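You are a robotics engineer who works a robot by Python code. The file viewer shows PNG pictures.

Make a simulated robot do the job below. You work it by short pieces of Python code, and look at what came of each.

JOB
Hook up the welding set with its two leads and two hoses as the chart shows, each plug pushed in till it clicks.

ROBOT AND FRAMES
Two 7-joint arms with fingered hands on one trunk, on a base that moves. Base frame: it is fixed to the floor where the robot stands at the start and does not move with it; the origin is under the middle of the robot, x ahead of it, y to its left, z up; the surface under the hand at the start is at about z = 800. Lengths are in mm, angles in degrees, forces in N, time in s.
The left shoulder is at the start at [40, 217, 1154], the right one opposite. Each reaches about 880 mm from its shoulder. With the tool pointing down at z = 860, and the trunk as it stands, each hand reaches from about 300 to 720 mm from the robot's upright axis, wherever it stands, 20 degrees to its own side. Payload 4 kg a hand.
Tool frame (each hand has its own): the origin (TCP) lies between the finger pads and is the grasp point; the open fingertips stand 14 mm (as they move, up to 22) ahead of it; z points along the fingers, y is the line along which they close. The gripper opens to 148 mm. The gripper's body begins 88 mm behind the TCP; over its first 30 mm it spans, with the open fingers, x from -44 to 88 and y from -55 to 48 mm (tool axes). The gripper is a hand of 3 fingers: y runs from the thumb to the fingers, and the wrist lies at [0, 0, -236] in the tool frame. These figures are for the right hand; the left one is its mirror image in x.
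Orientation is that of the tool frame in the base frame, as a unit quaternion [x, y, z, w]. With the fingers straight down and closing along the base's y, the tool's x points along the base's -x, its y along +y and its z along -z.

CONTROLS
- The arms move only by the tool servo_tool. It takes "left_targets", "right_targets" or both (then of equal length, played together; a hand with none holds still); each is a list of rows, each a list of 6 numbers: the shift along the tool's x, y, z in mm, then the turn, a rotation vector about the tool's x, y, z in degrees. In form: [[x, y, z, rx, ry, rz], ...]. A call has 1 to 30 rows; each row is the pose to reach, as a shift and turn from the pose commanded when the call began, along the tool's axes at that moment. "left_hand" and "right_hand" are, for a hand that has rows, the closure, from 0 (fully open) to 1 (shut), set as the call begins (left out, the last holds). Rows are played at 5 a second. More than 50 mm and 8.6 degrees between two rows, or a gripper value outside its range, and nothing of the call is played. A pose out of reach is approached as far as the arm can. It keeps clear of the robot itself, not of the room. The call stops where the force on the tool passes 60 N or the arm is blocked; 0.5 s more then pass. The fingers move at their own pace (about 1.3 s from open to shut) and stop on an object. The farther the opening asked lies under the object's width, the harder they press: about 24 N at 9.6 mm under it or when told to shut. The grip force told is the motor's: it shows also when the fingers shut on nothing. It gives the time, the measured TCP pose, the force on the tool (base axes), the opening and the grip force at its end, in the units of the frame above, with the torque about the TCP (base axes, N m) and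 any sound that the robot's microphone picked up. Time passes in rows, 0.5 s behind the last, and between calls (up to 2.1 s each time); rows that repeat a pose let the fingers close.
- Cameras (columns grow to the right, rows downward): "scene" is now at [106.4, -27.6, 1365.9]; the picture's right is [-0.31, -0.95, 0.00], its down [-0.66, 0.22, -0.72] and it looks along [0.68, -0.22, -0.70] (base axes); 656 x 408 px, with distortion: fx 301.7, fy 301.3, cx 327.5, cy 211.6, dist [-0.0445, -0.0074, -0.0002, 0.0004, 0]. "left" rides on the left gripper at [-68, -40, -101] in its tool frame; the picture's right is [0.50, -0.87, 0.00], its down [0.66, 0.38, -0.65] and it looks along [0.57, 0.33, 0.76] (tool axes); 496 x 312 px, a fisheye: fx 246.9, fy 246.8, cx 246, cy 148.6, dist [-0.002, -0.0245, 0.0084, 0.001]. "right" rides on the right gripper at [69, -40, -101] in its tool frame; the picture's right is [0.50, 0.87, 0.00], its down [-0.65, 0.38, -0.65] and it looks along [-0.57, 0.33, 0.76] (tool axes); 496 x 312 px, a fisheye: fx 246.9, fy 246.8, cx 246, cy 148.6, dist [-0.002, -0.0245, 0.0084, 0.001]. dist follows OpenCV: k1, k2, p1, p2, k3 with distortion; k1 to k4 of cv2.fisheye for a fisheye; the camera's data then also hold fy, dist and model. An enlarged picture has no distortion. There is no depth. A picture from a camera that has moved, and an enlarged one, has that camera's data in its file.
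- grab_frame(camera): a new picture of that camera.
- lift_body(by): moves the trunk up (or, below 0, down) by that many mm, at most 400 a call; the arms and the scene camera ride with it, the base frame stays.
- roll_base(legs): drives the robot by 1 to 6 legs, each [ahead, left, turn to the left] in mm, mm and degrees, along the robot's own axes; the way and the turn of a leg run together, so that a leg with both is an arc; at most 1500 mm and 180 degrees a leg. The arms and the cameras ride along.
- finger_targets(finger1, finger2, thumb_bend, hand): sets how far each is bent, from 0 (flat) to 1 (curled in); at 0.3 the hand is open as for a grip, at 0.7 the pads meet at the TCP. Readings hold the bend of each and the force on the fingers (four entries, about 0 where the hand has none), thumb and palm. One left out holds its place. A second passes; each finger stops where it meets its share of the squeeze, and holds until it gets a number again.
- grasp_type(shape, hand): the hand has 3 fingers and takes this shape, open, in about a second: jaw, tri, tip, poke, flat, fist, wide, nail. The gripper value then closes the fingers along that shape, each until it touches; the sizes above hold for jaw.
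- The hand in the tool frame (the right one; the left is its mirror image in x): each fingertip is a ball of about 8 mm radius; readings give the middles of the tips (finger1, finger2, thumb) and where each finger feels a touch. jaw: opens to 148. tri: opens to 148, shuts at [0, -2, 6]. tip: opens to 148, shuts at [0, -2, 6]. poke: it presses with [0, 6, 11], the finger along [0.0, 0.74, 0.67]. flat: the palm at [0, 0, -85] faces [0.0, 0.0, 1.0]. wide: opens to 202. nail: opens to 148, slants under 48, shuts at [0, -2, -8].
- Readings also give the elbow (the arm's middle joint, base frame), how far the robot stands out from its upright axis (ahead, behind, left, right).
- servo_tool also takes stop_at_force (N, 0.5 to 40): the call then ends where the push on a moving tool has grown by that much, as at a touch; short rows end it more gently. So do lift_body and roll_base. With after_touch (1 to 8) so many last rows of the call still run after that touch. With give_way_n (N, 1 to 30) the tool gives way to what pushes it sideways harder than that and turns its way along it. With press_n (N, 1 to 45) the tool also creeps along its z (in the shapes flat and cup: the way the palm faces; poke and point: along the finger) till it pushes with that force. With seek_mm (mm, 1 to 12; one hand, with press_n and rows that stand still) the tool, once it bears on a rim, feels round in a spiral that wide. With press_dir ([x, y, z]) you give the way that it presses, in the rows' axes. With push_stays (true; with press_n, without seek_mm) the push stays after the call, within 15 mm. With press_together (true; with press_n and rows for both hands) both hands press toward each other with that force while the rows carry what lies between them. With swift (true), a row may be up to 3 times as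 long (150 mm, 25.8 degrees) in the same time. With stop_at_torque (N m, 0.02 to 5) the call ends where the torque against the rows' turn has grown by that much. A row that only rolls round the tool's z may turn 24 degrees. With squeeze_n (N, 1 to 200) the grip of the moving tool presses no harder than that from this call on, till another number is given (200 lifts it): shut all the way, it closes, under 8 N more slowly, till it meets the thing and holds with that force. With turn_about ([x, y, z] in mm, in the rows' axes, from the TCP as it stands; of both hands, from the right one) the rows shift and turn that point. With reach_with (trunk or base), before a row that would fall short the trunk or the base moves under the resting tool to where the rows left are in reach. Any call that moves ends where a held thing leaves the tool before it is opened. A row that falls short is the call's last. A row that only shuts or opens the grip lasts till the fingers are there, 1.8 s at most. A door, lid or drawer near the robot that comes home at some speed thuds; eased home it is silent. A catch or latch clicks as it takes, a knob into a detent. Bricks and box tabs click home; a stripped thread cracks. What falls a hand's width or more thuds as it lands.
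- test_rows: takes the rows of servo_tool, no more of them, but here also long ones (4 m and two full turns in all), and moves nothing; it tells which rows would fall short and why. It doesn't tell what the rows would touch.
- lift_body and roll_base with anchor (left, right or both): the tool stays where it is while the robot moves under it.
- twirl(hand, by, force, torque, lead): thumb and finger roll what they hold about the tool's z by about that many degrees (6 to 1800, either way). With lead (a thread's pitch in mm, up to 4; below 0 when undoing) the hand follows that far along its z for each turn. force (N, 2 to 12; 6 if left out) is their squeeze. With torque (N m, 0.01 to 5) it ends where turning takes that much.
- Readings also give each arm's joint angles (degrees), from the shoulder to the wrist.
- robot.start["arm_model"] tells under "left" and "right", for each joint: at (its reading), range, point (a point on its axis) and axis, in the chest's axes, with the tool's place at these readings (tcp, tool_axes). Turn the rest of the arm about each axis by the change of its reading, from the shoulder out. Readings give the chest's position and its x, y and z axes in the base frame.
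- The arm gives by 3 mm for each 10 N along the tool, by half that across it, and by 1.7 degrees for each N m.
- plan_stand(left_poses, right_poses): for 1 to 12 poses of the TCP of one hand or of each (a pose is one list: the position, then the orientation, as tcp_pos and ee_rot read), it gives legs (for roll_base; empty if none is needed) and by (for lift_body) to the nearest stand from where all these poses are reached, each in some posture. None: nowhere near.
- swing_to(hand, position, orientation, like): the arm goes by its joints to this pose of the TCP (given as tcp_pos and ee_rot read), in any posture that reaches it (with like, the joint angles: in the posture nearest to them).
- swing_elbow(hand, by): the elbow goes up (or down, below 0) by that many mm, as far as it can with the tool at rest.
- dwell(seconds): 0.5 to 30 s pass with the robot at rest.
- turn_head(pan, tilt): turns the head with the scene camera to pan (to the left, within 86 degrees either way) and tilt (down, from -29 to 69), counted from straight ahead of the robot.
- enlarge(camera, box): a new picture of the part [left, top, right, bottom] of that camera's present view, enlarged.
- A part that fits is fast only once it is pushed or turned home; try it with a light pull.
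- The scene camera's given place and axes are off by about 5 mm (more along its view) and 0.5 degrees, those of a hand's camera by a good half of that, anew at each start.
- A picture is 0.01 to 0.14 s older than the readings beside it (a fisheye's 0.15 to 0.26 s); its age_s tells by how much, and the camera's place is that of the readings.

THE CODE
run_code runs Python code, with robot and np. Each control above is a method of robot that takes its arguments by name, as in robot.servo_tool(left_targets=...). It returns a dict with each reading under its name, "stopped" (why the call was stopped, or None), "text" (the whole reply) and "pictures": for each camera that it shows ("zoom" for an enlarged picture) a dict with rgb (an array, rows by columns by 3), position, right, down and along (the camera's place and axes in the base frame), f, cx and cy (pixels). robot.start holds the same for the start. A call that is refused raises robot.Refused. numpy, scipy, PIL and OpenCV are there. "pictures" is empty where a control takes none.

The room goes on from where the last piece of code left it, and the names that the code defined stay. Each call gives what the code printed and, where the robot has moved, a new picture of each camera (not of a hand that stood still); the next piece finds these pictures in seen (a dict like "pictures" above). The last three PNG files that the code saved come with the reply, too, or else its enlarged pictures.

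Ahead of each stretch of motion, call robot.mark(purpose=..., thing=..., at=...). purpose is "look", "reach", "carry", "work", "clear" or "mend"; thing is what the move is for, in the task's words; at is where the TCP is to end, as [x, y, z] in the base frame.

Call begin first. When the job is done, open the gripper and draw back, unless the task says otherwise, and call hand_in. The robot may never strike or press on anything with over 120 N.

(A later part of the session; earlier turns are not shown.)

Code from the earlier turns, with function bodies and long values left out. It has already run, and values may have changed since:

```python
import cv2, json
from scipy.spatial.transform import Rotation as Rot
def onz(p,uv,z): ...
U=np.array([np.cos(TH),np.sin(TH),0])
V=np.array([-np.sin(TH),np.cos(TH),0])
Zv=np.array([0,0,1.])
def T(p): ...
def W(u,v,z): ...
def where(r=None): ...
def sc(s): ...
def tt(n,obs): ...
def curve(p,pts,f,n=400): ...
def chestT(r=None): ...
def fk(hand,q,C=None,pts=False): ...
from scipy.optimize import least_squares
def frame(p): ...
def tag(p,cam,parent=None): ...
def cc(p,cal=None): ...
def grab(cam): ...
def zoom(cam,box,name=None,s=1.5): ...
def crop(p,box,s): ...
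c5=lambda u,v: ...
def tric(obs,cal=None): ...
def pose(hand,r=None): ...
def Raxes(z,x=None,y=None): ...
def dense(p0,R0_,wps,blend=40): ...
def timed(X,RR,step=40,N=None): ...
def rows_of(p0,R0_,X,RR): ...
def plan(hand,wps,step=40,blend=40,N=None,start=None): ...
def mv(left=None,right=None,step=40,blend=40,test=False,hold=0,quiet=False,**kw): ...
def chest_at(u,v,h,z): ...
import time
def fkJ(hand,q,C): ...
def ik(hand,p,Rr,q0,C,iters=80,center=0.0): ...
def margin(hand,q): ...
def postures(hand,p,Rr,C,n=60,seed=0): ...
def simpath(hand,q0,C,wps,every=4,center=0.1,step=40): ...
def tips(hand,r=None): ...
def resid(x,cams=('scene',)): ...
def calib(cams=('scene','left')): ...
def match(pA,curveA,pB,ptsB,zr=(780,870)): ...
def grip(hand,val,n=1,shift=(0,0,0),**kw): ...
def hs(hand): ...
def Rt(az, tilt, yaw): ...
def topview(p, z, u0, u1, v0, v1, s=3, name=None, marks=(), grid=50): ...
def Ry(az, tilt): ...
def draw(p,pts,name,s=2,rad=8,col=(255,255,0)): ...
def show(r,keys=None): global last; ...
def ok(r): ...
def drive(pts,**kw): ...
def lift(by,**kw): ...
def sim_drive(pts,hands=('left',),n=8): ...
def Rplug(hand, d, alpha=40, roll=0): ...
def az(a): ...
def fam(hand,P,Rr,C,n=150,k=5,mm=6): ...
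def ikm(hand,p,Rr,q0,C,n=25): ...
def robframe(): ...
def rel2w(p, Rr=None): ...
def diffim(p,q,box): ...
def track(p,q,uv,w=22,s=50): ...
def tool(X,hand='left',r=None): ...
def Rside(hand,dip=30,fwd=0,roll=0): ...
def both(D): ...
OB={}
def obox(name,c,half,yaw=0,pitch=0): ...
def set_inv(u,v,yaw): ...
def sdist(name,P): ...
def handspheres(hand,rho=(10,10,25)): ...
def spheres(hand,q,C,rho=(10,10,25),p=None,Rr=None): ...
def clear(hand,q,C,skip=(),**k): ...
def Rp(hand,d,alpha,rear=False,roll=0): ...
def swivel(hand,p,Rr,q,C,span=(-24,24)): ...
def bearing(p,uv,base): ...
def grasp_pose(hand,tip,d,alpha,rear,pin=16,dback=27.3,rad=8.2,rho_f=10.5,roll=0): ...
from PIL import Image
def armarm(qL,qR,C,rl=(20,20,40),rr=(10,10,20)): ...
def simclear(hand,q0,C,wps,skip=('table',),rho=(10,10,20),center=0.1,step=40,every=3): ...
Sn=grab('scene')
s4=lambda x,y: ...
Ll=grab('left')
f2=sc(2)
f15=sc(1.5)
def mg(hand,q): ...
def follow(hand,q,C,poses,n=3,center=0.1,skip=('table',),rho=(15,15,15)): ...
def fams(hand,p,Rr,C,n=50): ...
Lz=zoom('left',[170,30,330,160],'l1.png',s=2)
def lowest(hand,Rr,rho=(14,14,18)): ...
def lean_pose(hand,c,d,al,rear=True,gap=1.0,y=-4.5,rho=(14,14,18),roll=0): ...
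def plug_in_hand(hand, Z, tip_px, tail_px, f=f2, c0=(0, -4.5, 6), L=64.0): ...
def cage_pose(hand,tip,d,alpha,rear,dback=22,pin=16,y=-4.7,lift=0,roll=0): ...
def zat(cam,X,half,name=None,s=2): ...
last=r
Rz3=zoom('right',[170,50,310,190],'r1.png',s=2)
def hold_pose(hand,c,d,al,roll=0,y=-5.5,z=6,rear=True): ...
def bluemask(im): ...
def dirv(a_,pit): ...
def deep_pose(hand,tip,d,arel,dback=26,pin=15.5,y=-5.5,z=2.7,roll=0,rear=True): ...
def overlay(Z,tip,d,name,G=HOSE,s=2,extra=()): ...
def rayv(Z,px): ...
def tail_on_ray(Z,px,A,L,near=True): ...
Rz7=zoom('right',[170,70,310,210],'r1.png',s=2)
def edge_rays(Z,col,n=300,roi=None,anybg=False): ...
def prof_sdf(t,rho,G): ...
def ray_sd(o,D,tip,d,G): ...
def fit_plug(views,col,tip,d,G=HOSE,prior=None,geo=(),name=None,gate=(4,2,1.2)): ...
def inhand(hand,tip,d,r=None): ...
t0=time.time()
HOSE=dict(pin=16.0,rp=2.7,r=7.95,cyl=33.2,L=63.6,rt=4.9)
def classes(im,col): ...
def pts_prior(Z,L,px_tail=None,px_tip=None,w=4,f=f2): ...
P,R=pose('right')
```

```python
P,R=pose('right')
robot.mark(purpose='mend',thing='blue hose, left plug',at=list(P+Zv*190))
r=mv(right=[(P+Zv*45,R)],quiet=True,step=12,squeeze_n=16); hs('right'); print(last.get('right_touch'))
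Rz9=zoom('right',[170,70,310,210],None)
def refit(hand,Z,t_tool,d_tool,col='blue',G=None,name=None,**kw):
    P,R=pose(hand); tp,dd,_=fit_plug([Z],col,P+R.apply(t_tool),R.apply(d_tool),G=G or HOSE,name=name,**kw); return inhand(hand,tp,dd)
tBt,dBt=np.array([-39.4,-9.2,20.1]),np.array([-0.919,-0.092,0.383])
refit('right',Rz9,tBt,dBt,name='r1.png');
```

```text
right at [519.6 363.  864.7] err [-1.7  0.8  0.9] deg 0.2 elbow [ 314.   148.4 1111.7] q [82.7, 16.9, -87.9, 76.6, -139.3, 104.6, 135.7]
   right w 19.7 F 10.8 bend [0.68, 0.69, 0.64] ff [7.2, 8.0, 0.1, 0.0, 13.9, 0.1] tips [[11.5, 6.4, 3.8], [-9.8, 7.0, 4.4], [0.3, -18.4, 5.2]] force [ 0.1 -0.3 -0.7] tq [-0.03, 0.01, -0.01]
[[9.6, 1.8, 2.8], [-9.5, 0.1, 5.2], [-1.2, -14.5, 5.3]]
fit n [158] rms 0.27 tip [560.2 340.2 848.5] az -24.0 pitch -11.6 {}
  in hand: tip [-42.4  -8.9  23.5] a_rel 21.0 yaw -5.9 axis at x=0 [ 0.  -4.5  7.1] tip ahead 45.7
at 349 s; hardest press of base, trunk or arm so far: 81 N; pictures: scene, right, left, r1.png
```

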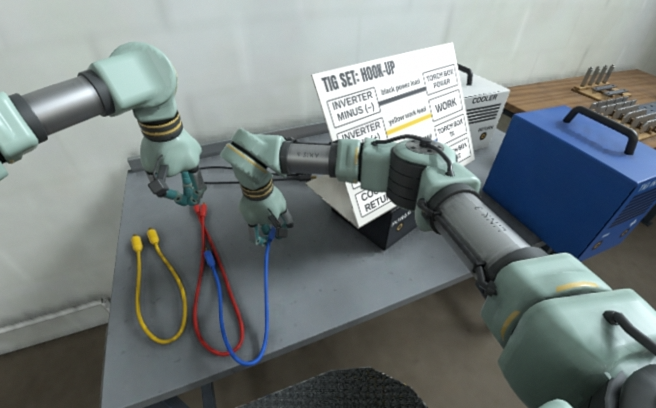

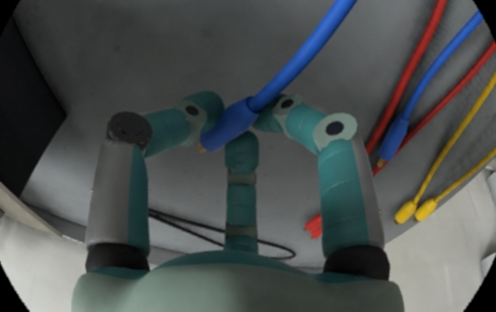

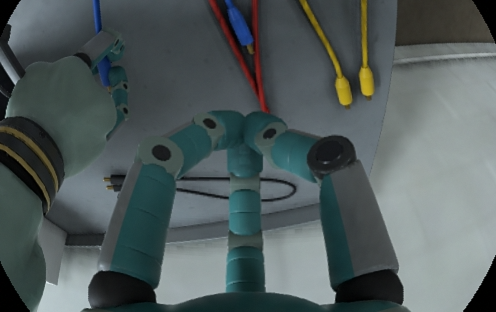

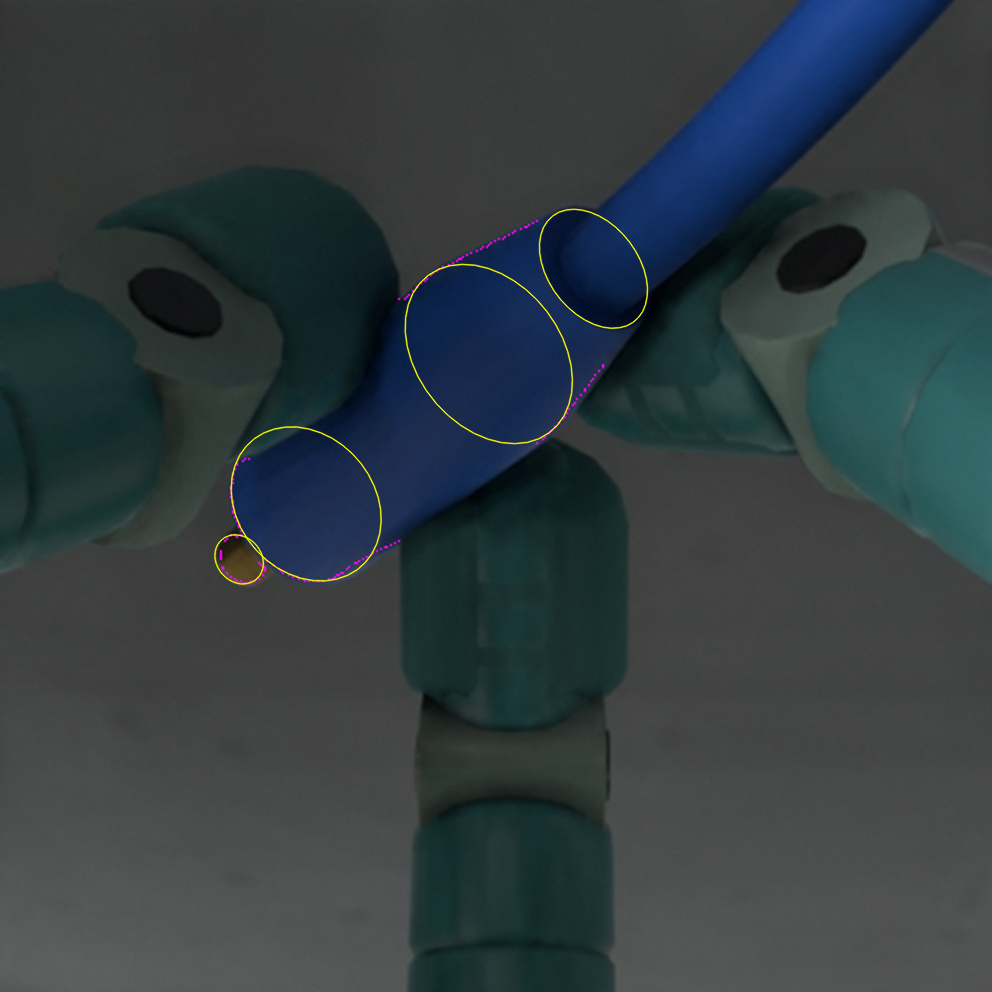

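```python
def refit(hand,Z,t_tool,d_tool,col='blue',G=None,name=None,ahead=None,px_tail=None,px_tip=None):
    G=G or HOSE; P,R=pose(hand); t_tool=np.array(t_tool); d_tool=np.array(d_tool)/np.linalg.norm(d_tool)
    c=t_tool-d_tool*(t_tool[0]/d_tool[0]); ah=ahead or np.linalg.norm(t_tool-c); cw=P+R.apply(c); pp_=pts_prior(Z,G['L'],px_tail,px_tip)
    tp,dd,_=fit_plug([Z],col,P+R.apply(t_tool),R.apply(d_tool),G=G,name=name,prior=lambda A,d:[5*((A-cw)@d-ah)]+pp_(A,d)); return inhand(hand,tp,dd)
refit('right',Rz9,tBt,dBt);
P,R=pose('right'); Pl,Rl=pose('left')
r=mv(right=[(P+Zv*135-U*10,R)],left=[(Pl+W(-40,20,0),Rl)],left_hand=0.70,quiet=True,step=20); hs('right'); print(last.get('right_touch'))
Rz9=zoom('right',[170,70,310,210],None); refit('right',Rz9,tBt,dBt,name='r1.png');
Lz8=zat('left',W(525,495,815),40,'l1.png')
Sz8=zat('scene',W(525,495,815),35,'s1.png',s=1.5)
```

```text
fit n [157] rms 0.51 tip [557.4 340.7 850.4] az -23.0 pitch -13.5 {}
  in hand: tip [-40.   -9.3  21.2] a_rel 23.0 yaw -4.9 axis at x=0 [ 0.  -5.8  4.2] tip ahead 43.6
left at [ 496.7  523.1 1003.1] err [ 1.6  0.3 -0.6] deg 0.0 elbow [ 304.3  744.8 1240.6] q [104.7, 18.0, -98.8, 82.0, 128.3, -104.2, 23.7]
right at [ 512.   364.9 1000.4] err [2.4 1.9 0.7] deg 0.2 elbow [ 310.8  146.4 1203.4] q [97.2, 17.4, -87.1, 78.8, -132.8, 116.3, 130.6]
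   right w 20.6 F 16.7 bend [0.68, 0.69, 0.63] ff [10.6, 10.6, 0.0, 0.0, 18.8, 0.1] tips [[10.0, 5.4, 4.2], [-10.0, 6.4, 3.8], [-0.6, -18.7, 5.2]] force [ 0.4  0.1 -0.2] tq [-0.06, -0.05, -0.02]
[[9.9, 1.1, 1.6], [-8.3, 0.0, 3.7], [-1.9, -14.7, 5.2]]
fit n [138] rms 0.30 tip [548.2 340.7 987.3] az -22.8 pitch -13.5 {}
  in hand: tip [-39.3 -11.5  19.9] a_rel 23.0 yaw -4.5 axis at x=0 [ 0.  -8.4  3.2] tip ahead 42.9
at 351 s; hardest press of base, trunk or arm so far: 81 N; pictures: scene, right, left, r1.png, l1.png, s1.png
```

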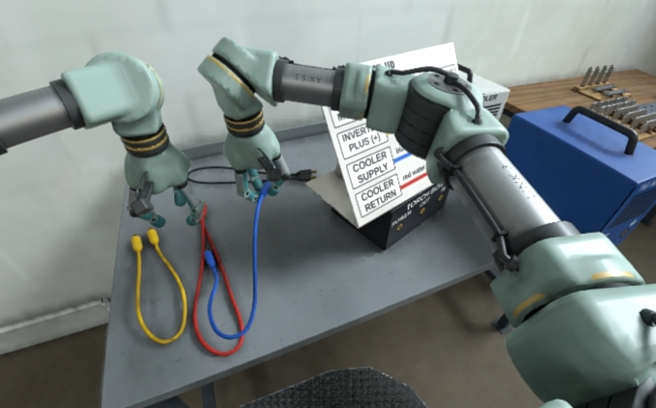

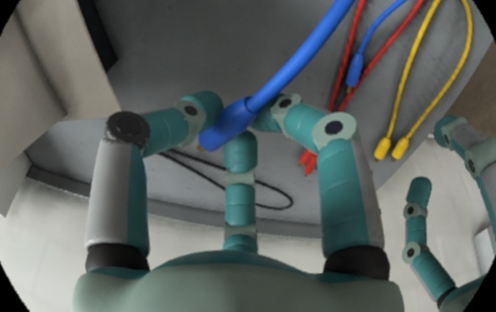

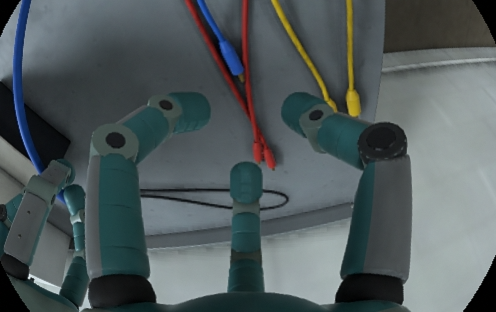

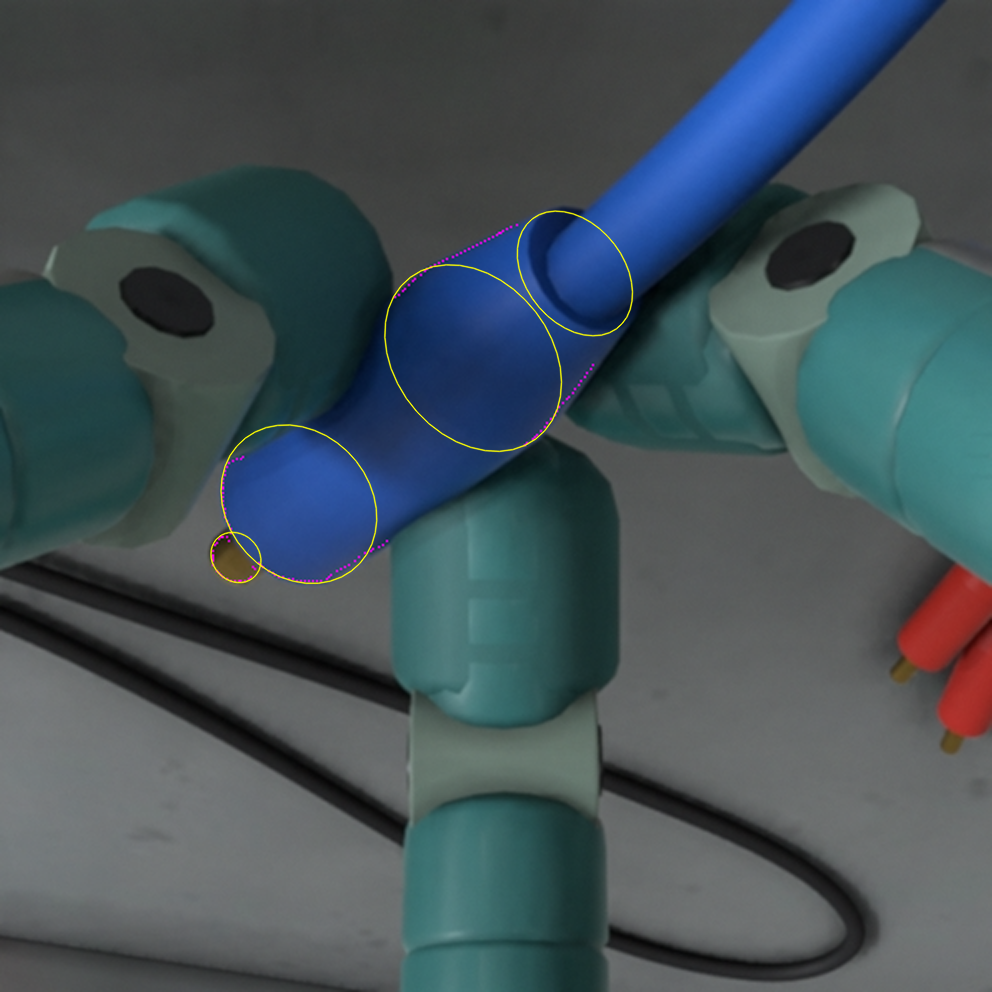

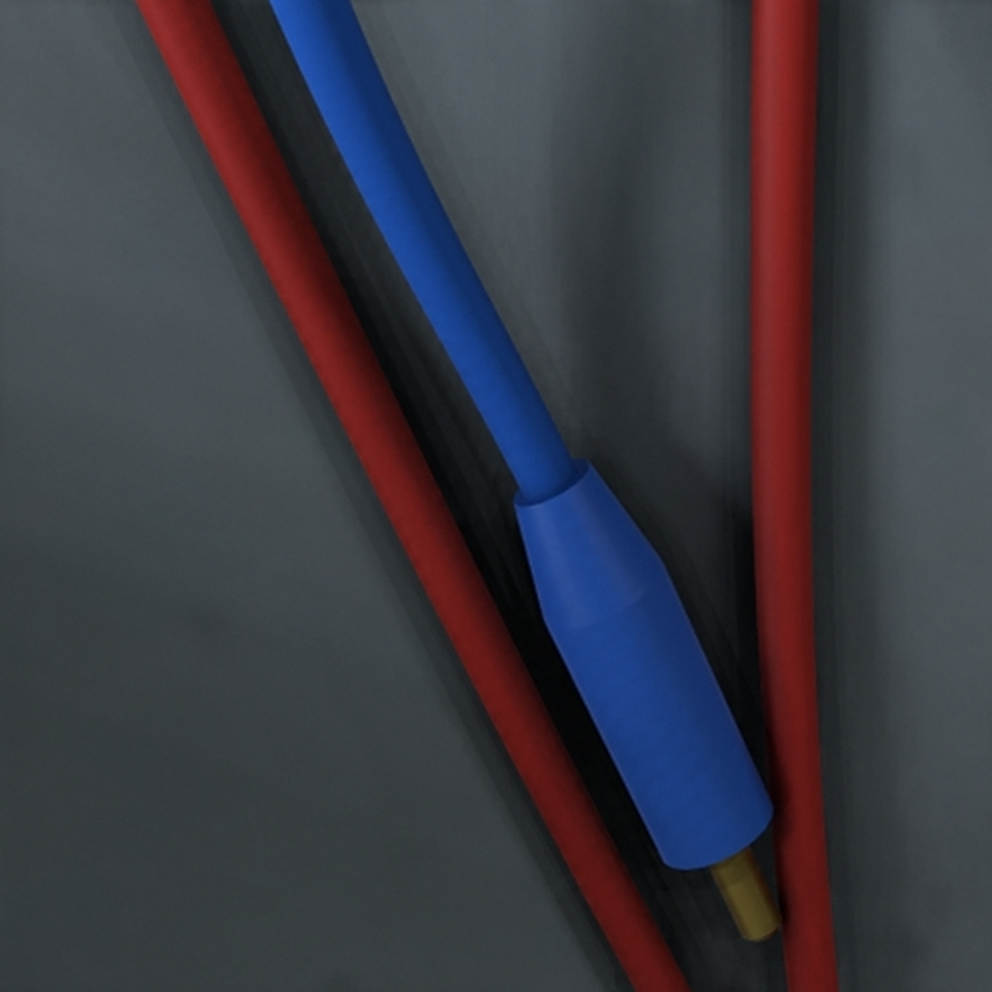

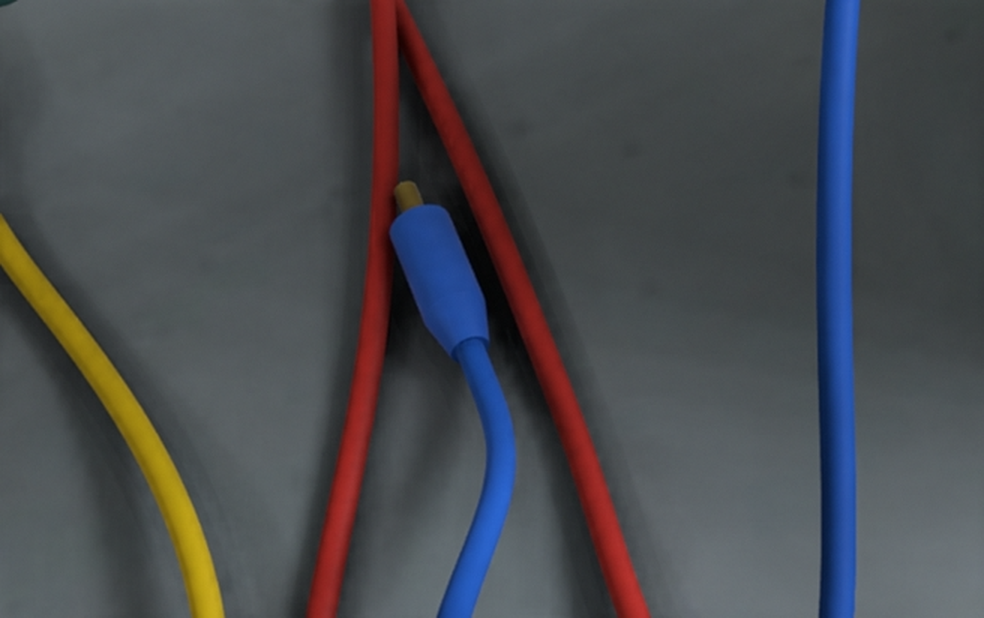

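```python
robot.mark(purpose='carry',thing='blue hose',at=list(W(410,365,1035)))
drive([(-183,445,0)]); hs('right')
P,R=pose('right')
r=mv(right=[(P+Zv*38,R)],quiet=True,step=14); hs('right'); print(last.get('right_touch'))
Lz8=zat('left',W(425,490,815),45,'l1.png')
Sz8=zat('scene',W(425,490,815),40,'s1.png',s=1.5)
Rz8=zat('right',W(425,490,815),35,'r1.png')
```

```text
t 353.1 stopped: None | base [-185.  446.] 0.3 | L [ 397.1  521.6 1001.7] F [ 0.  -0.4 -0.2] | R [409.1 364.2 999.7] F [-0.4 -0.1 -0.9]
   right w 20.8 F 16.6 bend [0.68, 0.69, 0.63] ff [10.8, 10.7, 0.0, 0.0, 19.5, 0.0] tips [[10.0, 5.4, 4.2], [-10.0, 6.4, 3.8], [-0.6, -18.7, 5.2]] force [-0.4 -0.1 -0.9] tq [-0.05, -0.06, -0.04]
right at [ 410.8  362.8 1037.3] err [ 1.7 -1.4 -0.4] deg 0.1 elbow [ 205.9  149.  1231.2] q [101.4, 16.7, -87.3, 76.3, -130.8, 119.0, 127.3]
   right w 20.8 F 16.3 bend [0.68, 0.69, 0.63] ff [10.7, 10.8, 0.0, 0.1, 19.4, 0.0] tips [[10.0, 5.4, 4.2], [-10.0, 6.4, 3.8], [-0.6, -18.7, 5.2]] force [ 0.8  0.  -0.9] tq [-0.05, -0.03, 0.03]
[[9.9, 1.7, 1.7], [-9.2, 0.8, 4.2], [-0.7, -14.3, 5.0]]
at 355 s; hardest press of base, trunk or arm so far: 81 N; pictures: scene, right, left, l1.png, s1.png, r1.png
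```

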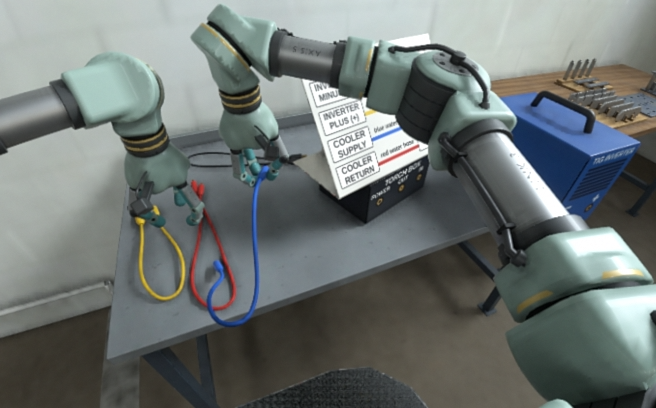

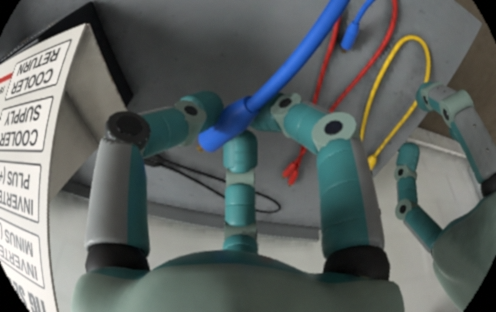

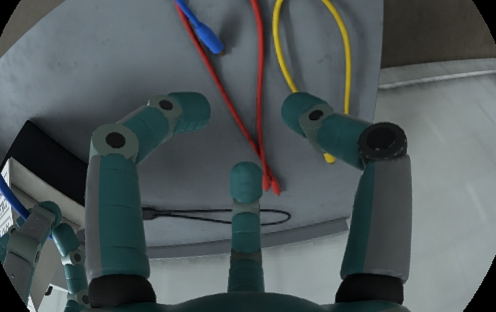

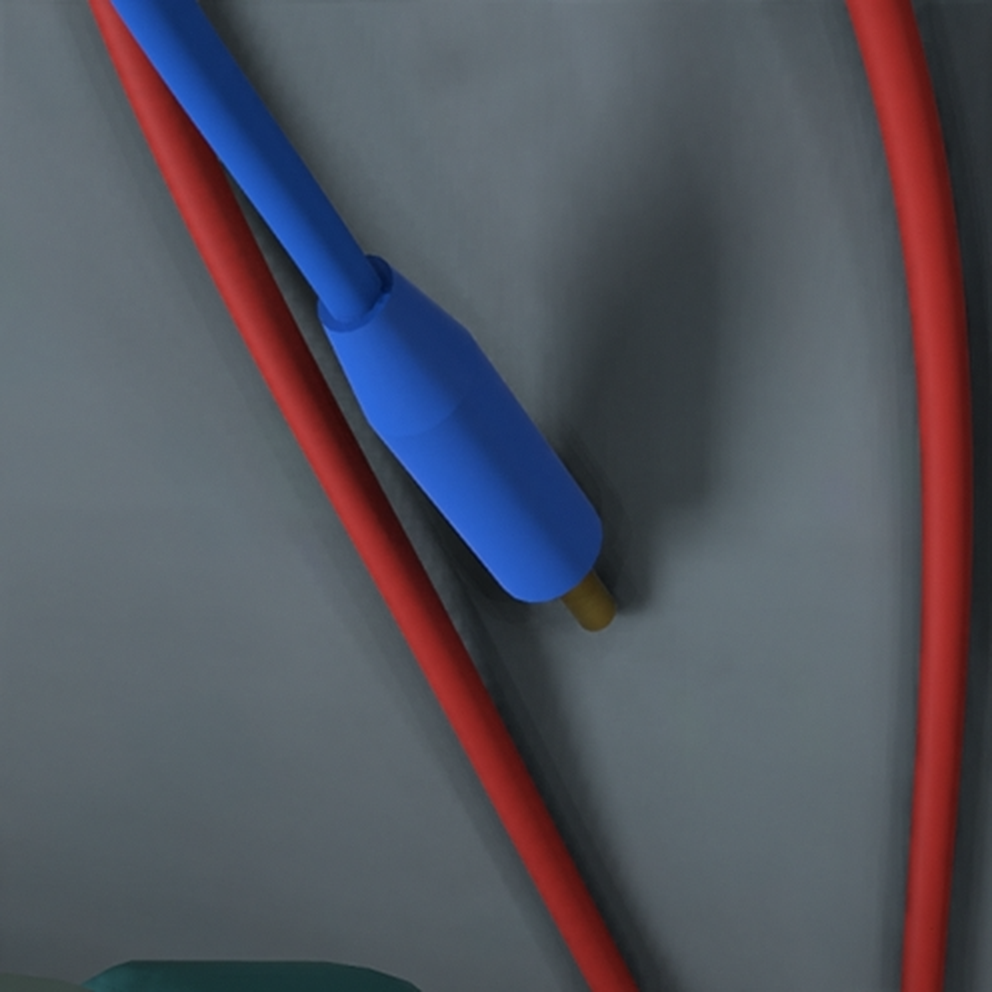

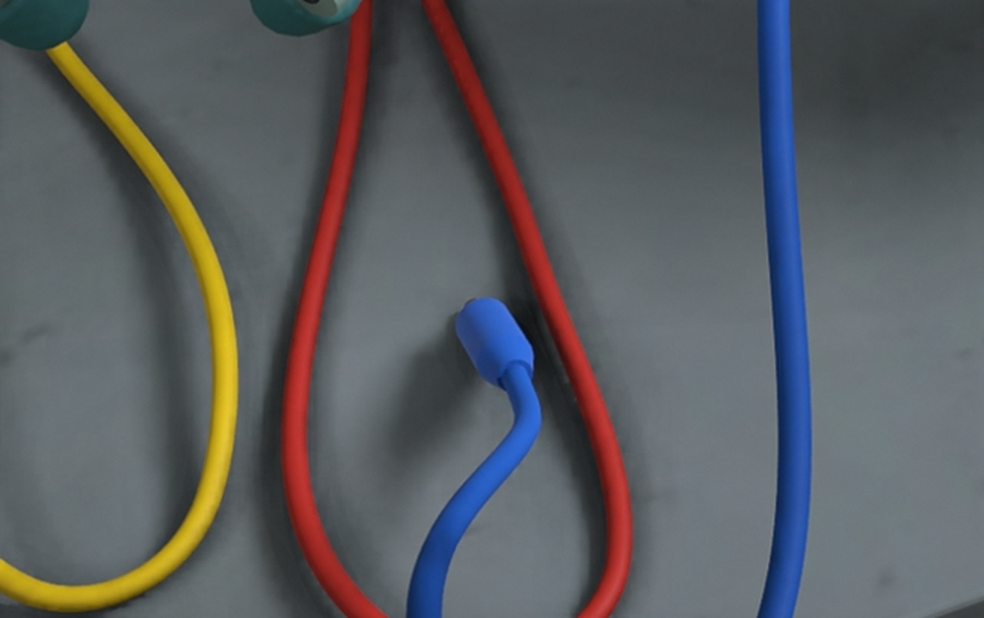

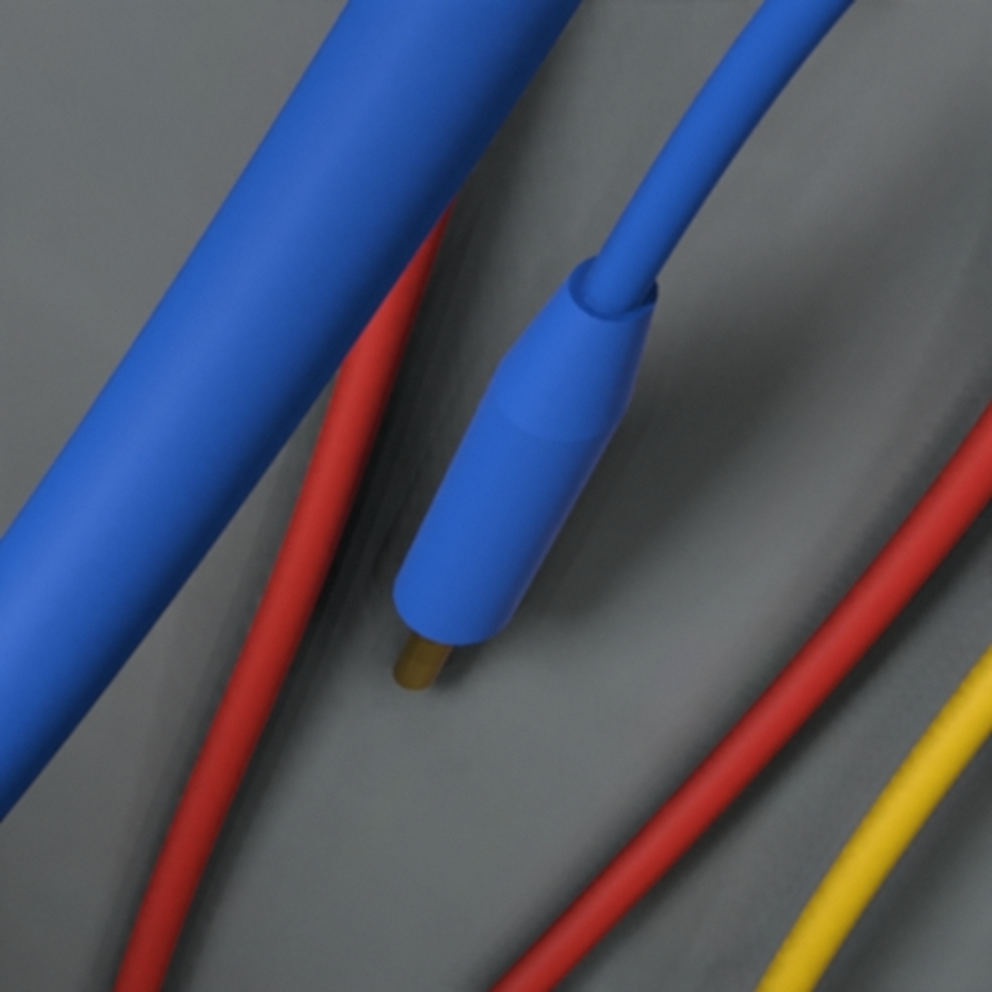

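```python
A_,e1=tric([(Lz8,f2(597,614)),(Rz8,f2(413,673))]); B_,e2=tric([(Lz8,f2(355,293)),(Rz8,f2(614,289)),(Sz8,f15(516,376))]); print(T(A_),e1,T(B_),e2,np.linalg.norm(A_-B_))
d=(A_-B_)/np.linalg.norm(A_-B_)
pp_=pts_prior(Lz8,63.6,(355,293),None)
tA,dA,_=fit_plug([Lz8],'blue',A_,d,G=HOSE,prior=lambda A,d:[5*(A[2]-803.6)]+pp_(A,d),name='l1.png')
C=chestT(); qR=np.array(last['right_joint angles'])
for roll in (10,-10):
    gp,gR=deep_pose('left',tA,dA,29,dback=25,roll=roll); print(roll,T(gp),T(gp+gR.apply([0,0,-236])))
```

```text
[437.3 496.2 812.6] [1.6, 1.6] [384.4 485.  831.5] [1.7, 2.6, 2.1] 57.268872588695444
fit n [162] rms 0.25 tip [440.5 495.1 803.6] az 12.3 pitch -25.6 {}
10 [406.1 482.5 824.6] [ 383.5  514.3 1057.4]
-10 [405.4 481.5 822.9] [ 398.1  443.2 1055.7]
at 355 s; hardest press of base, trunk or arm so far: 81 N; pictures: l1.png
```

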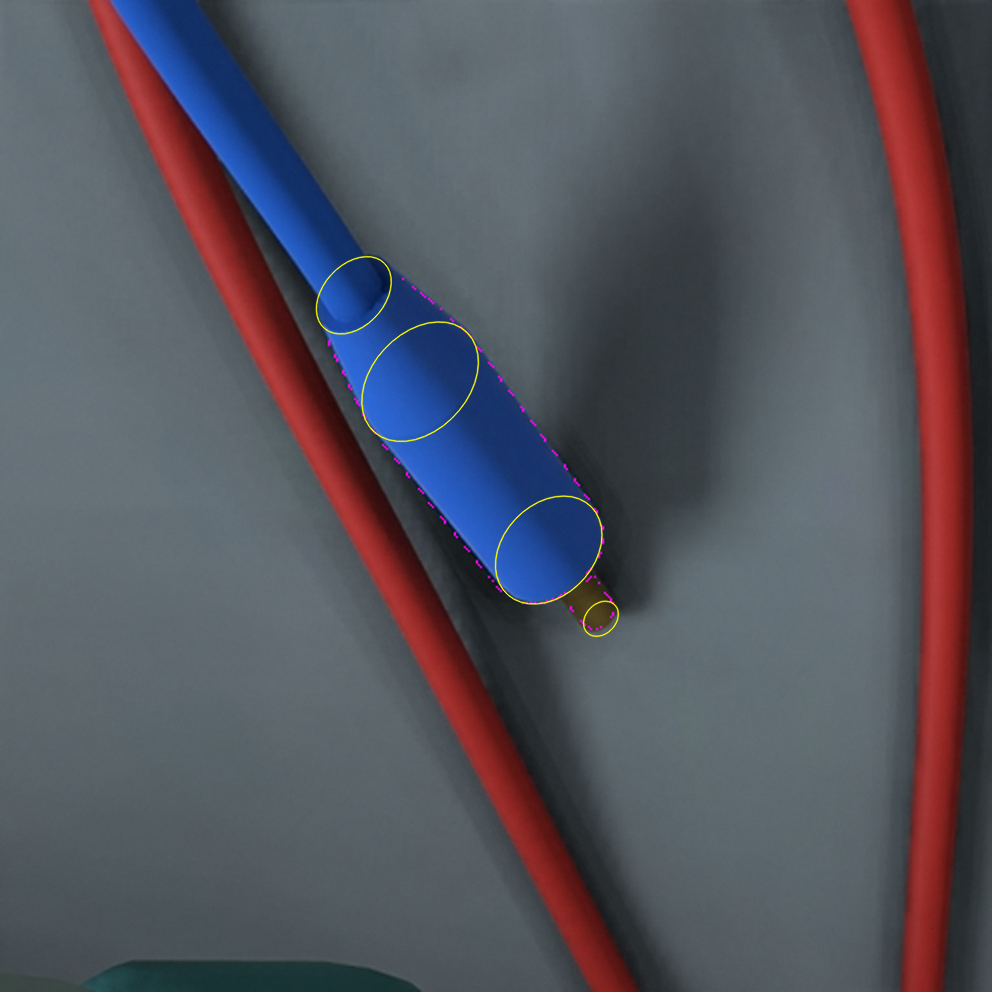

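```python
gp,gR=deep_pose('left',tA,dA,29,dback=25,roll=9)
zL=gR.apply([0,0,1])
wp=[(gp-zL*100,gR),(gp-zL*28,gR)]
q=simclear('left',last['left_joint angles'],C,wp+[(gp,gR)],rho=(30,30,30),every=0); print(q.round(),armarm(q,qR,C,rl=(30,30,30)))
robot.mark(purpose='reach',thing='blue hose, left plug',at=list(gp))
r=mv(left=wp,quiet=True,step=32,left_hand=0.72); hs('left')
Lz9=zoom('left',[175,30,325,180],None)
tA,dA,_=fit_plug([Lz9],'blue',tA,dA,G=HOSE,prior=lambda A,d:[5*(A[2]-803.6)],name='l1.png')
```

```text
worst (249, 'chartbase', 'finger', 4)
[ 82.  15. -95.  72. 109. -86.   9.] (62, 'fore', 'finger')
left at [402.2 483.6 852.4] err [-1.3 -2.2  0.2] deg 0.4 elbow [ 211.8  737.6 1124. ] q [85.3, 16.5, -94.8, 76.8, 111.2, -88.5, 13.1]
   left w 40.1 F 0.0 bend [0.59, 0.59, 0.59] ff [0.0, 0.0, 0.0, 0.0, 0.0, 0.1] tips [[-24.2, 13.3, 6.0], [24.6, 13.5, 6.7], [-0.3, -28.4, 6.0]] force [-0.4  0.5 -0.1] tq [0.02, -0.01, 0.01]
fit n [114] rms 0.25 tip [437.7 495.7 803.6] az 10.7 pitch -28.0 {}
at 357 s; hardest press of base, trunk or arm so far: 81 N; pictures: scene, left, l1.png
```

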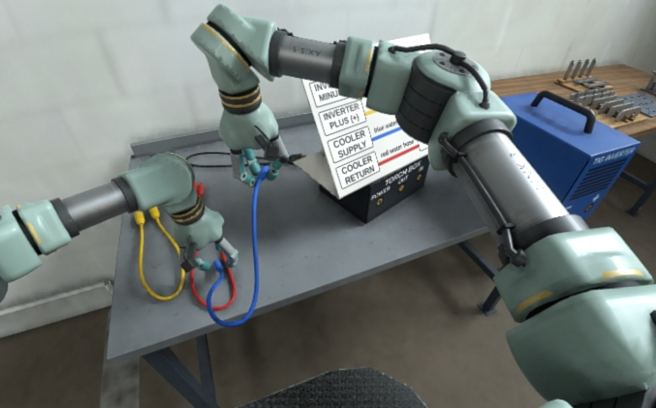

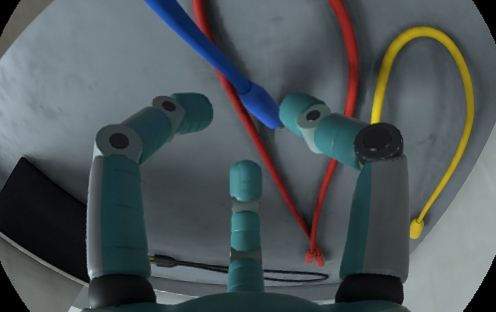

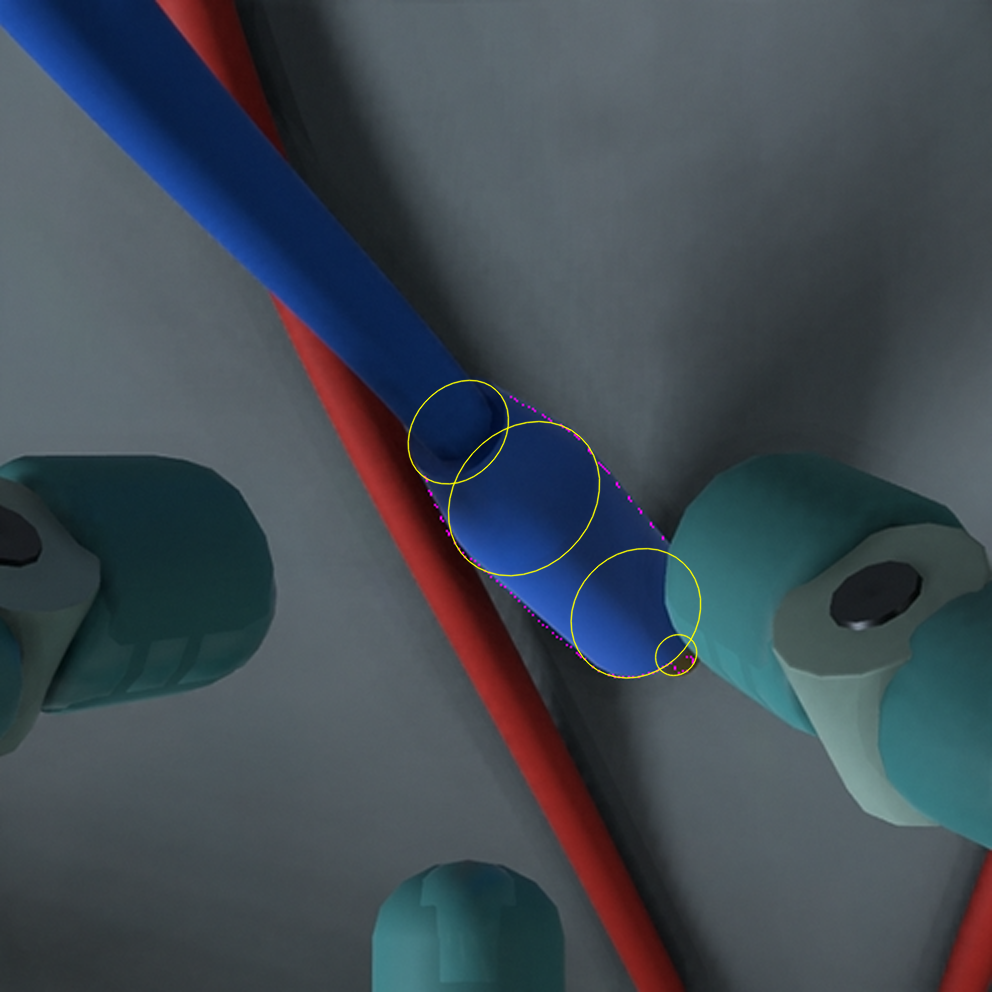

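```python
tA=W(438.2,495.6,803.6); dA=dirv(11,-27)
gp,gR=deep_pose('left',tA,dA,29,dback=24.5,pin=16,roll=9,z=2.3)
print(T(gp),[T(gp+gR.apply(t)).round(1) for t in ([23.5,13.6,6],[-23.5,13.6,6],[0,-27,6])])
r=mv(left=[(gp,gR)],quiet=True,step=8,hold=1)
r=grip('left',1.0,n=1,squeeze_n=16); print(last.get('left_touch')); hs('right')
Lz10=zoom('left',[180,70,320,210],None)
P,R=pose('left'); tAt,dAt=refit('left',Lz10,tool(tA,'left'),R.inv().apply(dA),name='l1.png')
```

```text
[404.  483.7 825. ] [array([430.6, 476.2, 821.7]), array([385.3, 463.8, 820.3]), array([397.5, 508.8, 815.3])]
left at [404.8 483.5 825.6] err [ 0.8 -0.2  0.6] deg 0.6 elbow [ 211.   728.1 1103.6] q [81.9, 15.6, -93.8, 72.1, 110.9, -87.3, 7.7]
t 359.5 stopped: None | base [-185.  446.] 0.3 | L [405.  483.7 825.8] F [-0.6  0.6  1. ] | R [ 411.3  362.6 1038.6] F [ 0.1  1.2 -0.1]
   left w 14.6 F 16.4 bend [0.71, 0.7, 0.66] ff [9.4, 11.5, 0.0, 0.0, 15.4, 0.0] tips [[-6.3, 6.5, 2.9], [6.8, 8.6, 3.2], [0.1, -16.4, 5.8]] force [-0.6  0.6  1. ] tq [0.03, 0.01, 0.01]
[[-3.9, 4.4, 1.9], [5.3, 4.9, 3.6], [1.0, -10.9, 4.7]]
   right w 20.8 F 16.2 bend [0.68, 0.69, 0.63] ff [10.5, 11.0, 0.0, 0.1, 19.6, 0.0] tips [[10.0, 5.4, 4.2], [-10.0, 6.4, 3.8], [-0.6, -18.7, 5.2]] force [ 0.1  1.2 -0.1] tq [-0.03, -0.04, -0.01]
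fit n [97] rms 0.11 tip [438.2 491.3 802. ] az 7.2 pitch -34.6 {}
  in hand: tip [33.5 -2.1 24.4] a_rel 36.5 yaw 2.3 axis at x=0 [ 0.  -3.4 -0.4] tip ahead 41.7
at 361 s; hardest press of base, trunk or arm so far: 81 N; pictures: scene, left, l1.png
```

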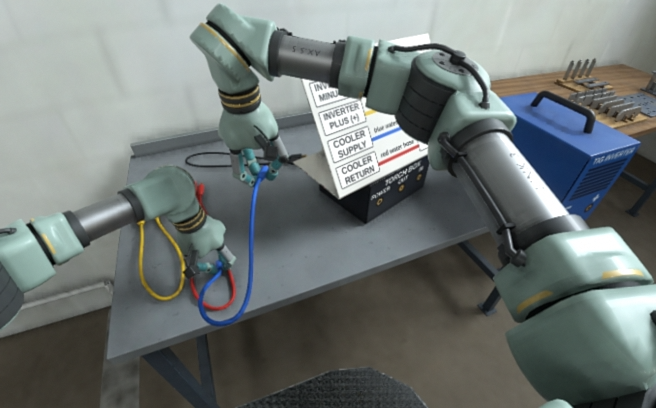

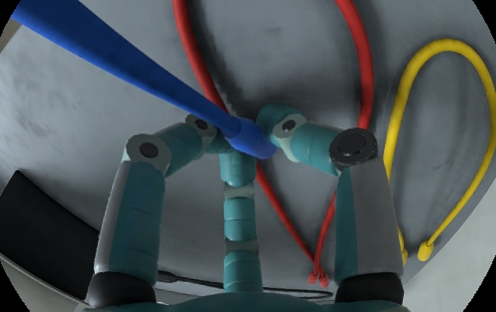

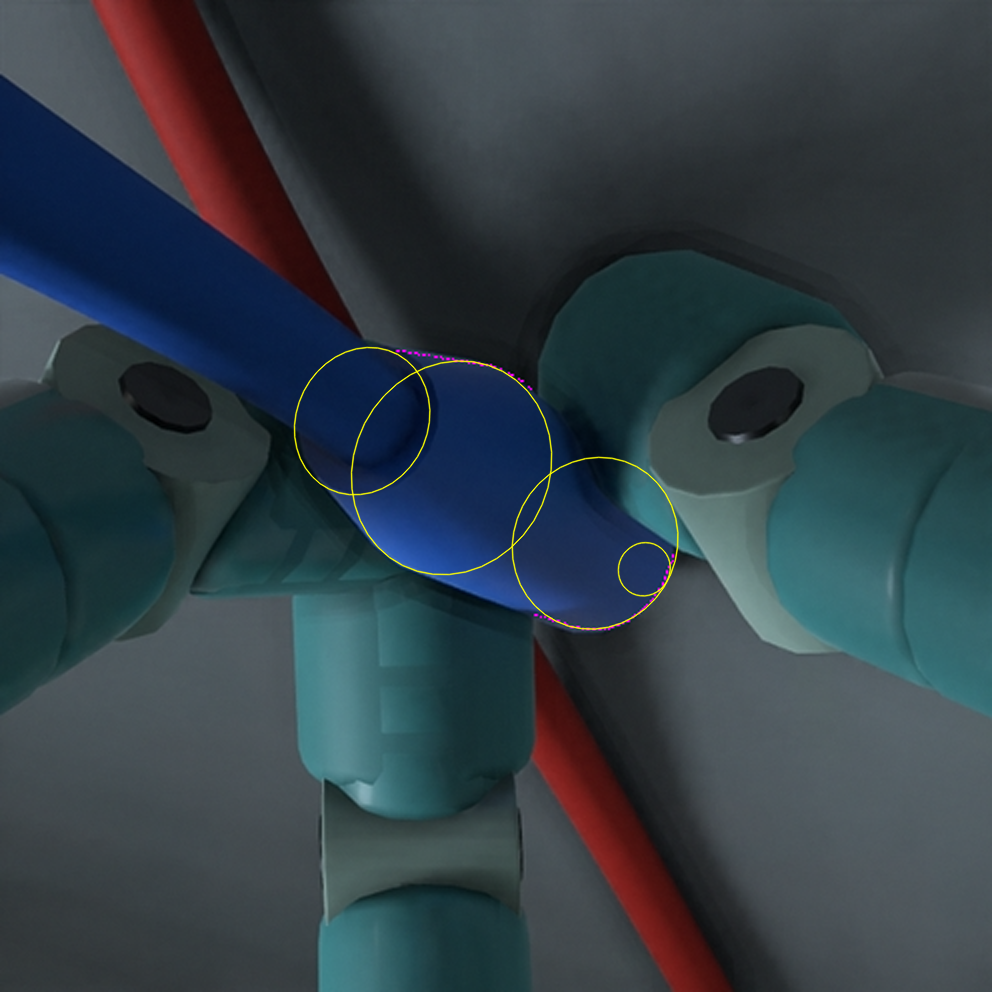

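```python
def cl_from(p,col,z,start,end=None,rad=4):
    m,_=classes(p['rgb'],col); ys,xs=np.where(m); X=np.array([T(onz(cc(p),(x,y),z))[:2] for x,y in zip(xs,ys)]); return X
Xb=cl_from(Ll,'blue',805.5,None); Xb2=cl_from(Sn,'blue',805.5,None)
Xb=np.r_[Xb,Xb2]; Xb=Xb[(Xb[:,0]>230)&(Xb[:,0]<600)&(Xb[:,1]>270)&(Xb[:,1]<430)]
im=np.full((800,400,3),255,np.uint8)
for u,v_ in Xb: cv2.circle(im,(int((450-v_)*2),int((610-u)*2)),1,(0,0,255),-1)
for u in range(250,600,50): cv2.line(im,(0,(610-u)*2),(400,(610-u)*2),(200,200,200)); cv2.putText(im,str(u),(2,(610-u)*2),0,.4,(0,0,0))
for v_ in range(300,450,50): cv2.line(im,((450-v_)*2,0),((450-v_)*2,800),(200,200,200)); cv2.putText(im,str(v_),((450-v_)*2,12),0,.4,(0,0,0))
Image.fromarray(im).save('t.png')
```

```text
at 361 s; hardest press of base, trunk or arm so far: 81 N; pictures: t.png
```

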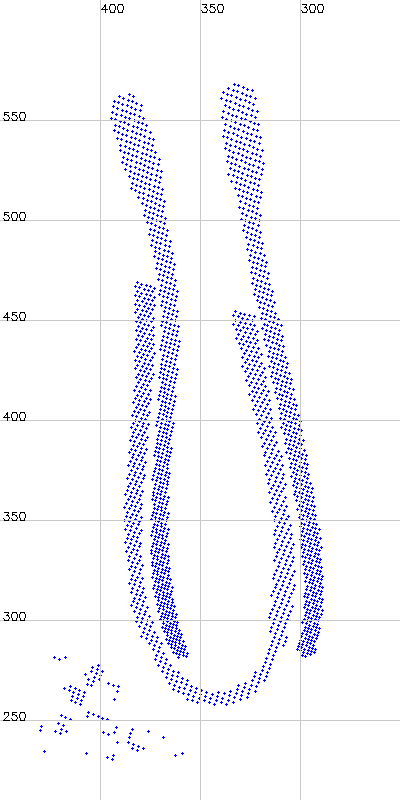

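```python
from scipy.interpolate import splprep, splev
def skew(v): return np.array([[0,-v[2],v[1]],[v[2],0,-v[0]],[-v[1],v[0],0]])
def RV(v): return cv2.Rodrigues(np.asarray(v,float))[0]
def LG(M): return cv2.Rodrigues(M)[0][:,0]
class Rod:
    # table frame; body 0 = plug A (x from its tip toward the tail), last body = plug B (x from its tail to its tip)
    def __init__(s,pts,azA,azB,n=20,EI=9000.,w=0.00062,wp=0.16,Lp=63.6,rad=4.2,rp=8):
        tck,_=splprep(np.array(pts,float).T,s=len(pts)*.5); c=np.array(splev(np.linspace(0,1,600),tck)).T; L=np.r_[0,np.cumsum(np.linalg.norm(np.diff(c,axis=0),axis=1))]
        Pn=np.c_[np.interp(np.linspace(0,L[-1],n+1),L,c[:,0]),np.interp(np.linspace(0,L[-1],n+1),L,c[:,1])]; e=np.diff(Pn,axis=0)
        ang=np.unwrap(np.r_[np.radians(azA+180),np.arctan2(e[:,1],e[:,0]),np.radians(azB)]); s.rest=[RV([0,0,a]) for a in np.diff(ang)]
        l=L[-1]/n; s.len=np.r_[Lp,np.full(n,l),Lp]; s.k=np.array([.8,1,1])*EI/l; s.n=n+2; s.L=L[-1]
        s.wt=np.r_[0,wp+w*l/2,np.full(n-1,w*l),wp+w*l/2,0]; s.wt[0]=s.wt[-1]=wp*.4; s.wt[1]-=wp*.4; s.wt[-2]-=wp*.4
        s.rad=np.r_[3,rp*.7,np.full(n-1,rad),rp*.7,3]; s.rel=[m.copy() for m in s.rest]; s.x0=np.zeros(3); s.R0=np.eye(3); s.rest_ang=ang
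    def fk(s,st=None):
        x0,R0,rel=st or (s.x0,s.R0,s.rel); Rs=[R0]
        for m in rel: Rs.append(Rs[-1]@m)
        Rs=np.array(Rs); return x0+np.r_[np.zeros((1,3)),np.cumsum(Rs[:,:,0]*s.len[:,None],0)],Rs
    def terms(s,st,A,B,obs,pins,jac):
        X,Rs=s.fk(st); nv=6+3*(s.n-1); r=[]; J=[]
        def Jp(x,b):   # point x on body b
            M=np.zeros((3,nv)); M[:,:3]=np.eye(3); M[:,3:6]=-skew(x-X[0])
            for j in range(b): M[:,6+3*j:9+3*j]=-skew(x-X[j+1])@Rs[j+1]
            return M
        def Jr(b):
            M=np.zeros((3,nv)); M[:,3:6]=np.eye(3)
            for j in range(b): M[:,6+3*j:9+3*j]=Rs[j+1]
            return M
        sk=np.sqrt(s.k)
        for j in range(s.n-1):
            r.append(sk*LG(s.rest[j].T@st[2][j]))
            if jac: M=np.zeros((3,nv)); M[:,6+3*j:9+3*j]=np.diag(sk); J.append(M)
        wr={}
        for nm,tg,b in (('A',A,0),('B',B,s.n-1)):
            if tg is None: continue
            x=X[b]+Rs[b][:,0]*(41 if b==0 else s.len[-1]-41); e=x-tg[0]; r.append(1.0*e); f=1.0*e; m=np.zeros(3)
            if jac: J.append(1.0*Jp(x,b))
            if tg[1] is not None:
                e=LG(Rs[b]@tg[1].T); r.append(70*e); m=4900*e
                if jac: J.append(70*Jr(b))
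            wr[nm]=(f,m)
        for (i,p_,wg) in pins:
            r.append(wg*(X[i]-p_)*np.array([1,1,wg>.5]))
            if jac: J.append(wg*Jp(X[i],max(i-1,0))*np.array([1,1,wg>.5])[:,None])
        pts=np.r_[X,(X[1:]+X[:-1])/2]; bod=np.r_[0,np.arange(s.n),np.arange(s.n)]; rad=np.r_[s.rad,(s.rad[1:]+s.rad[:-1])/2]; cont=[]
        for o in obs:
            d=sdist(o,pts)-rad
            for i in np.where(d<0)[0]:
                r.append([.5*d[i]]); cont.append((o,pts[i].round(),round(-.25*d[i],2)))
                if jac: g=np.array([(sdist(o,pts[i:i+1]+.01*e)-sdist(o,pts[i:i+1]-.01*e))[0]/.02 for e in np.eye(3)]); J.append(.5*(g@Jp(pts[i],bod[i]))[None])
        r=np.concatenate(r); E=.5*r@r+s.wt@X[:,2]
        if not jac: return E,wr,cont,X
        J=np.concatenate(J); g=J.T@r+sum(s.wt[i]*Jp(X[i],max(i-1,0))[2] for i in range(len(X))); return E,g,J.T@J
    def solve(s,A,B,obs=('table',),pins=(),it=60):
        lam=1e-2; D=np.r_[np.full(3,1/900),np.ones(3*s.n)]*100
        for _ in range(it):
            st=(s.x0,s.R0,s.rel); E,g,H=s.terms(st,A,B,obs,pins,True)
            for k in range(8):
                dx=-np.linalg.solve(H+np.diag(D*lam+1e-6),g); s2=(s.x0+dx[:3],RV(dx[3:6])@s.R0,[m@RV(dx[6+3*j:9+3*j]) for j,m in enumerate(s.rel)])
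                E2=s.terms(s2,A,B,obs,pins,False)[0]
                if E2<E and np.abs(s.fk(s2)[0]-s.fk(st)[0]).max()<12: s.x0,s.R0,s.rel=s2; lam=max(lam/4,1e-3); break
                lam*=5
            else: break
            if E-E2<2e-3 and lam<1: break
        return s.terms((s.x0,s.R0,s.rel),A,B,obs,pins,False)
def plugR(which,a_,pit,roll=0):
    M=RV([0,0,np.radians(a_)])@RV([0,-np.radians(pit),0])@RV([np.radians(roll),0,0])
    return M@RV([0,0,np.pi]) if which=='A' else M
def plug_angles(which,M):
    if which=='A': M=M@RV([0,0,np.pi])
    y,p_,r_=Rot.from_matrix(M).as_euler('ZYX',degrees=True); return np.array([y,-p_,r_])
OB['table']=(np.array([665.,25.,779.]),OB['table'][1],np.array([380.,705.,22.]))
BLUE=[(507,373),(470,367),(440,366),(400,368),(360,371),(320,370),(295,366),(275,356),(263,342),(260,328),(265,312),(280,299),(305,294),(340,294),(380,300),(420,309),(460,318),(511,326)]
t0=time.time()
for EI in (5000,9000,16000):
    rod=Rod(BLUE,15.5,7.6,EI=EI); rod.x0=np.array([568.,390,809]); rod.R0=plugR('A',15.5,0)
    for t in (.3,.6,1):
        E,wr,cont,X=rod.solve((np.array([531,380,809.])*(1-t)+t*np.array([536,509,998.]),plugR('A',17,-15*t)),None,pins=[(rod.n,np.array([577,336,0])*(1-t)+t*np.array([558,346,0]),.3)])
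    print(EI,round(rod.L),'B',plug_angles('B',rod.fk()[1][-1]),X[-1],'apex',X[11],'wrench A',wr['A'],'%.1fs'%(time.time()-t0))
```

```text
5000 540 B [-15.9  -2.4  31.4] [566.5 341.7 803.8] apex [273.6 458.4 832.6] wrench A (array([ -2.1, -51.6, -76.1]), array([ 160. , -532.8,   -8.5])) 0.4s
9000 540 B [-12.  -10.2  21.9] [566.  342.1 803.5] apex [265.  427.7 865.7] wrench A (array([ -2. , -51.6, -76.1]), array([ 165.2, -543. ,   -4.6])) 0.8s
16000 540 B [ -8.6 -18.3  13.1] [564.8 342.8 803.8] apex [264.3 402.8 896.2] wrench A (array([ -1.9, -51.7, -76.2]), array([ 171.9, -553.1,    6. ])) 1.2s
at 361 s; hardest press of base, trunk or arm so far: 81 N; pictures: none, as the robot has not moved
```

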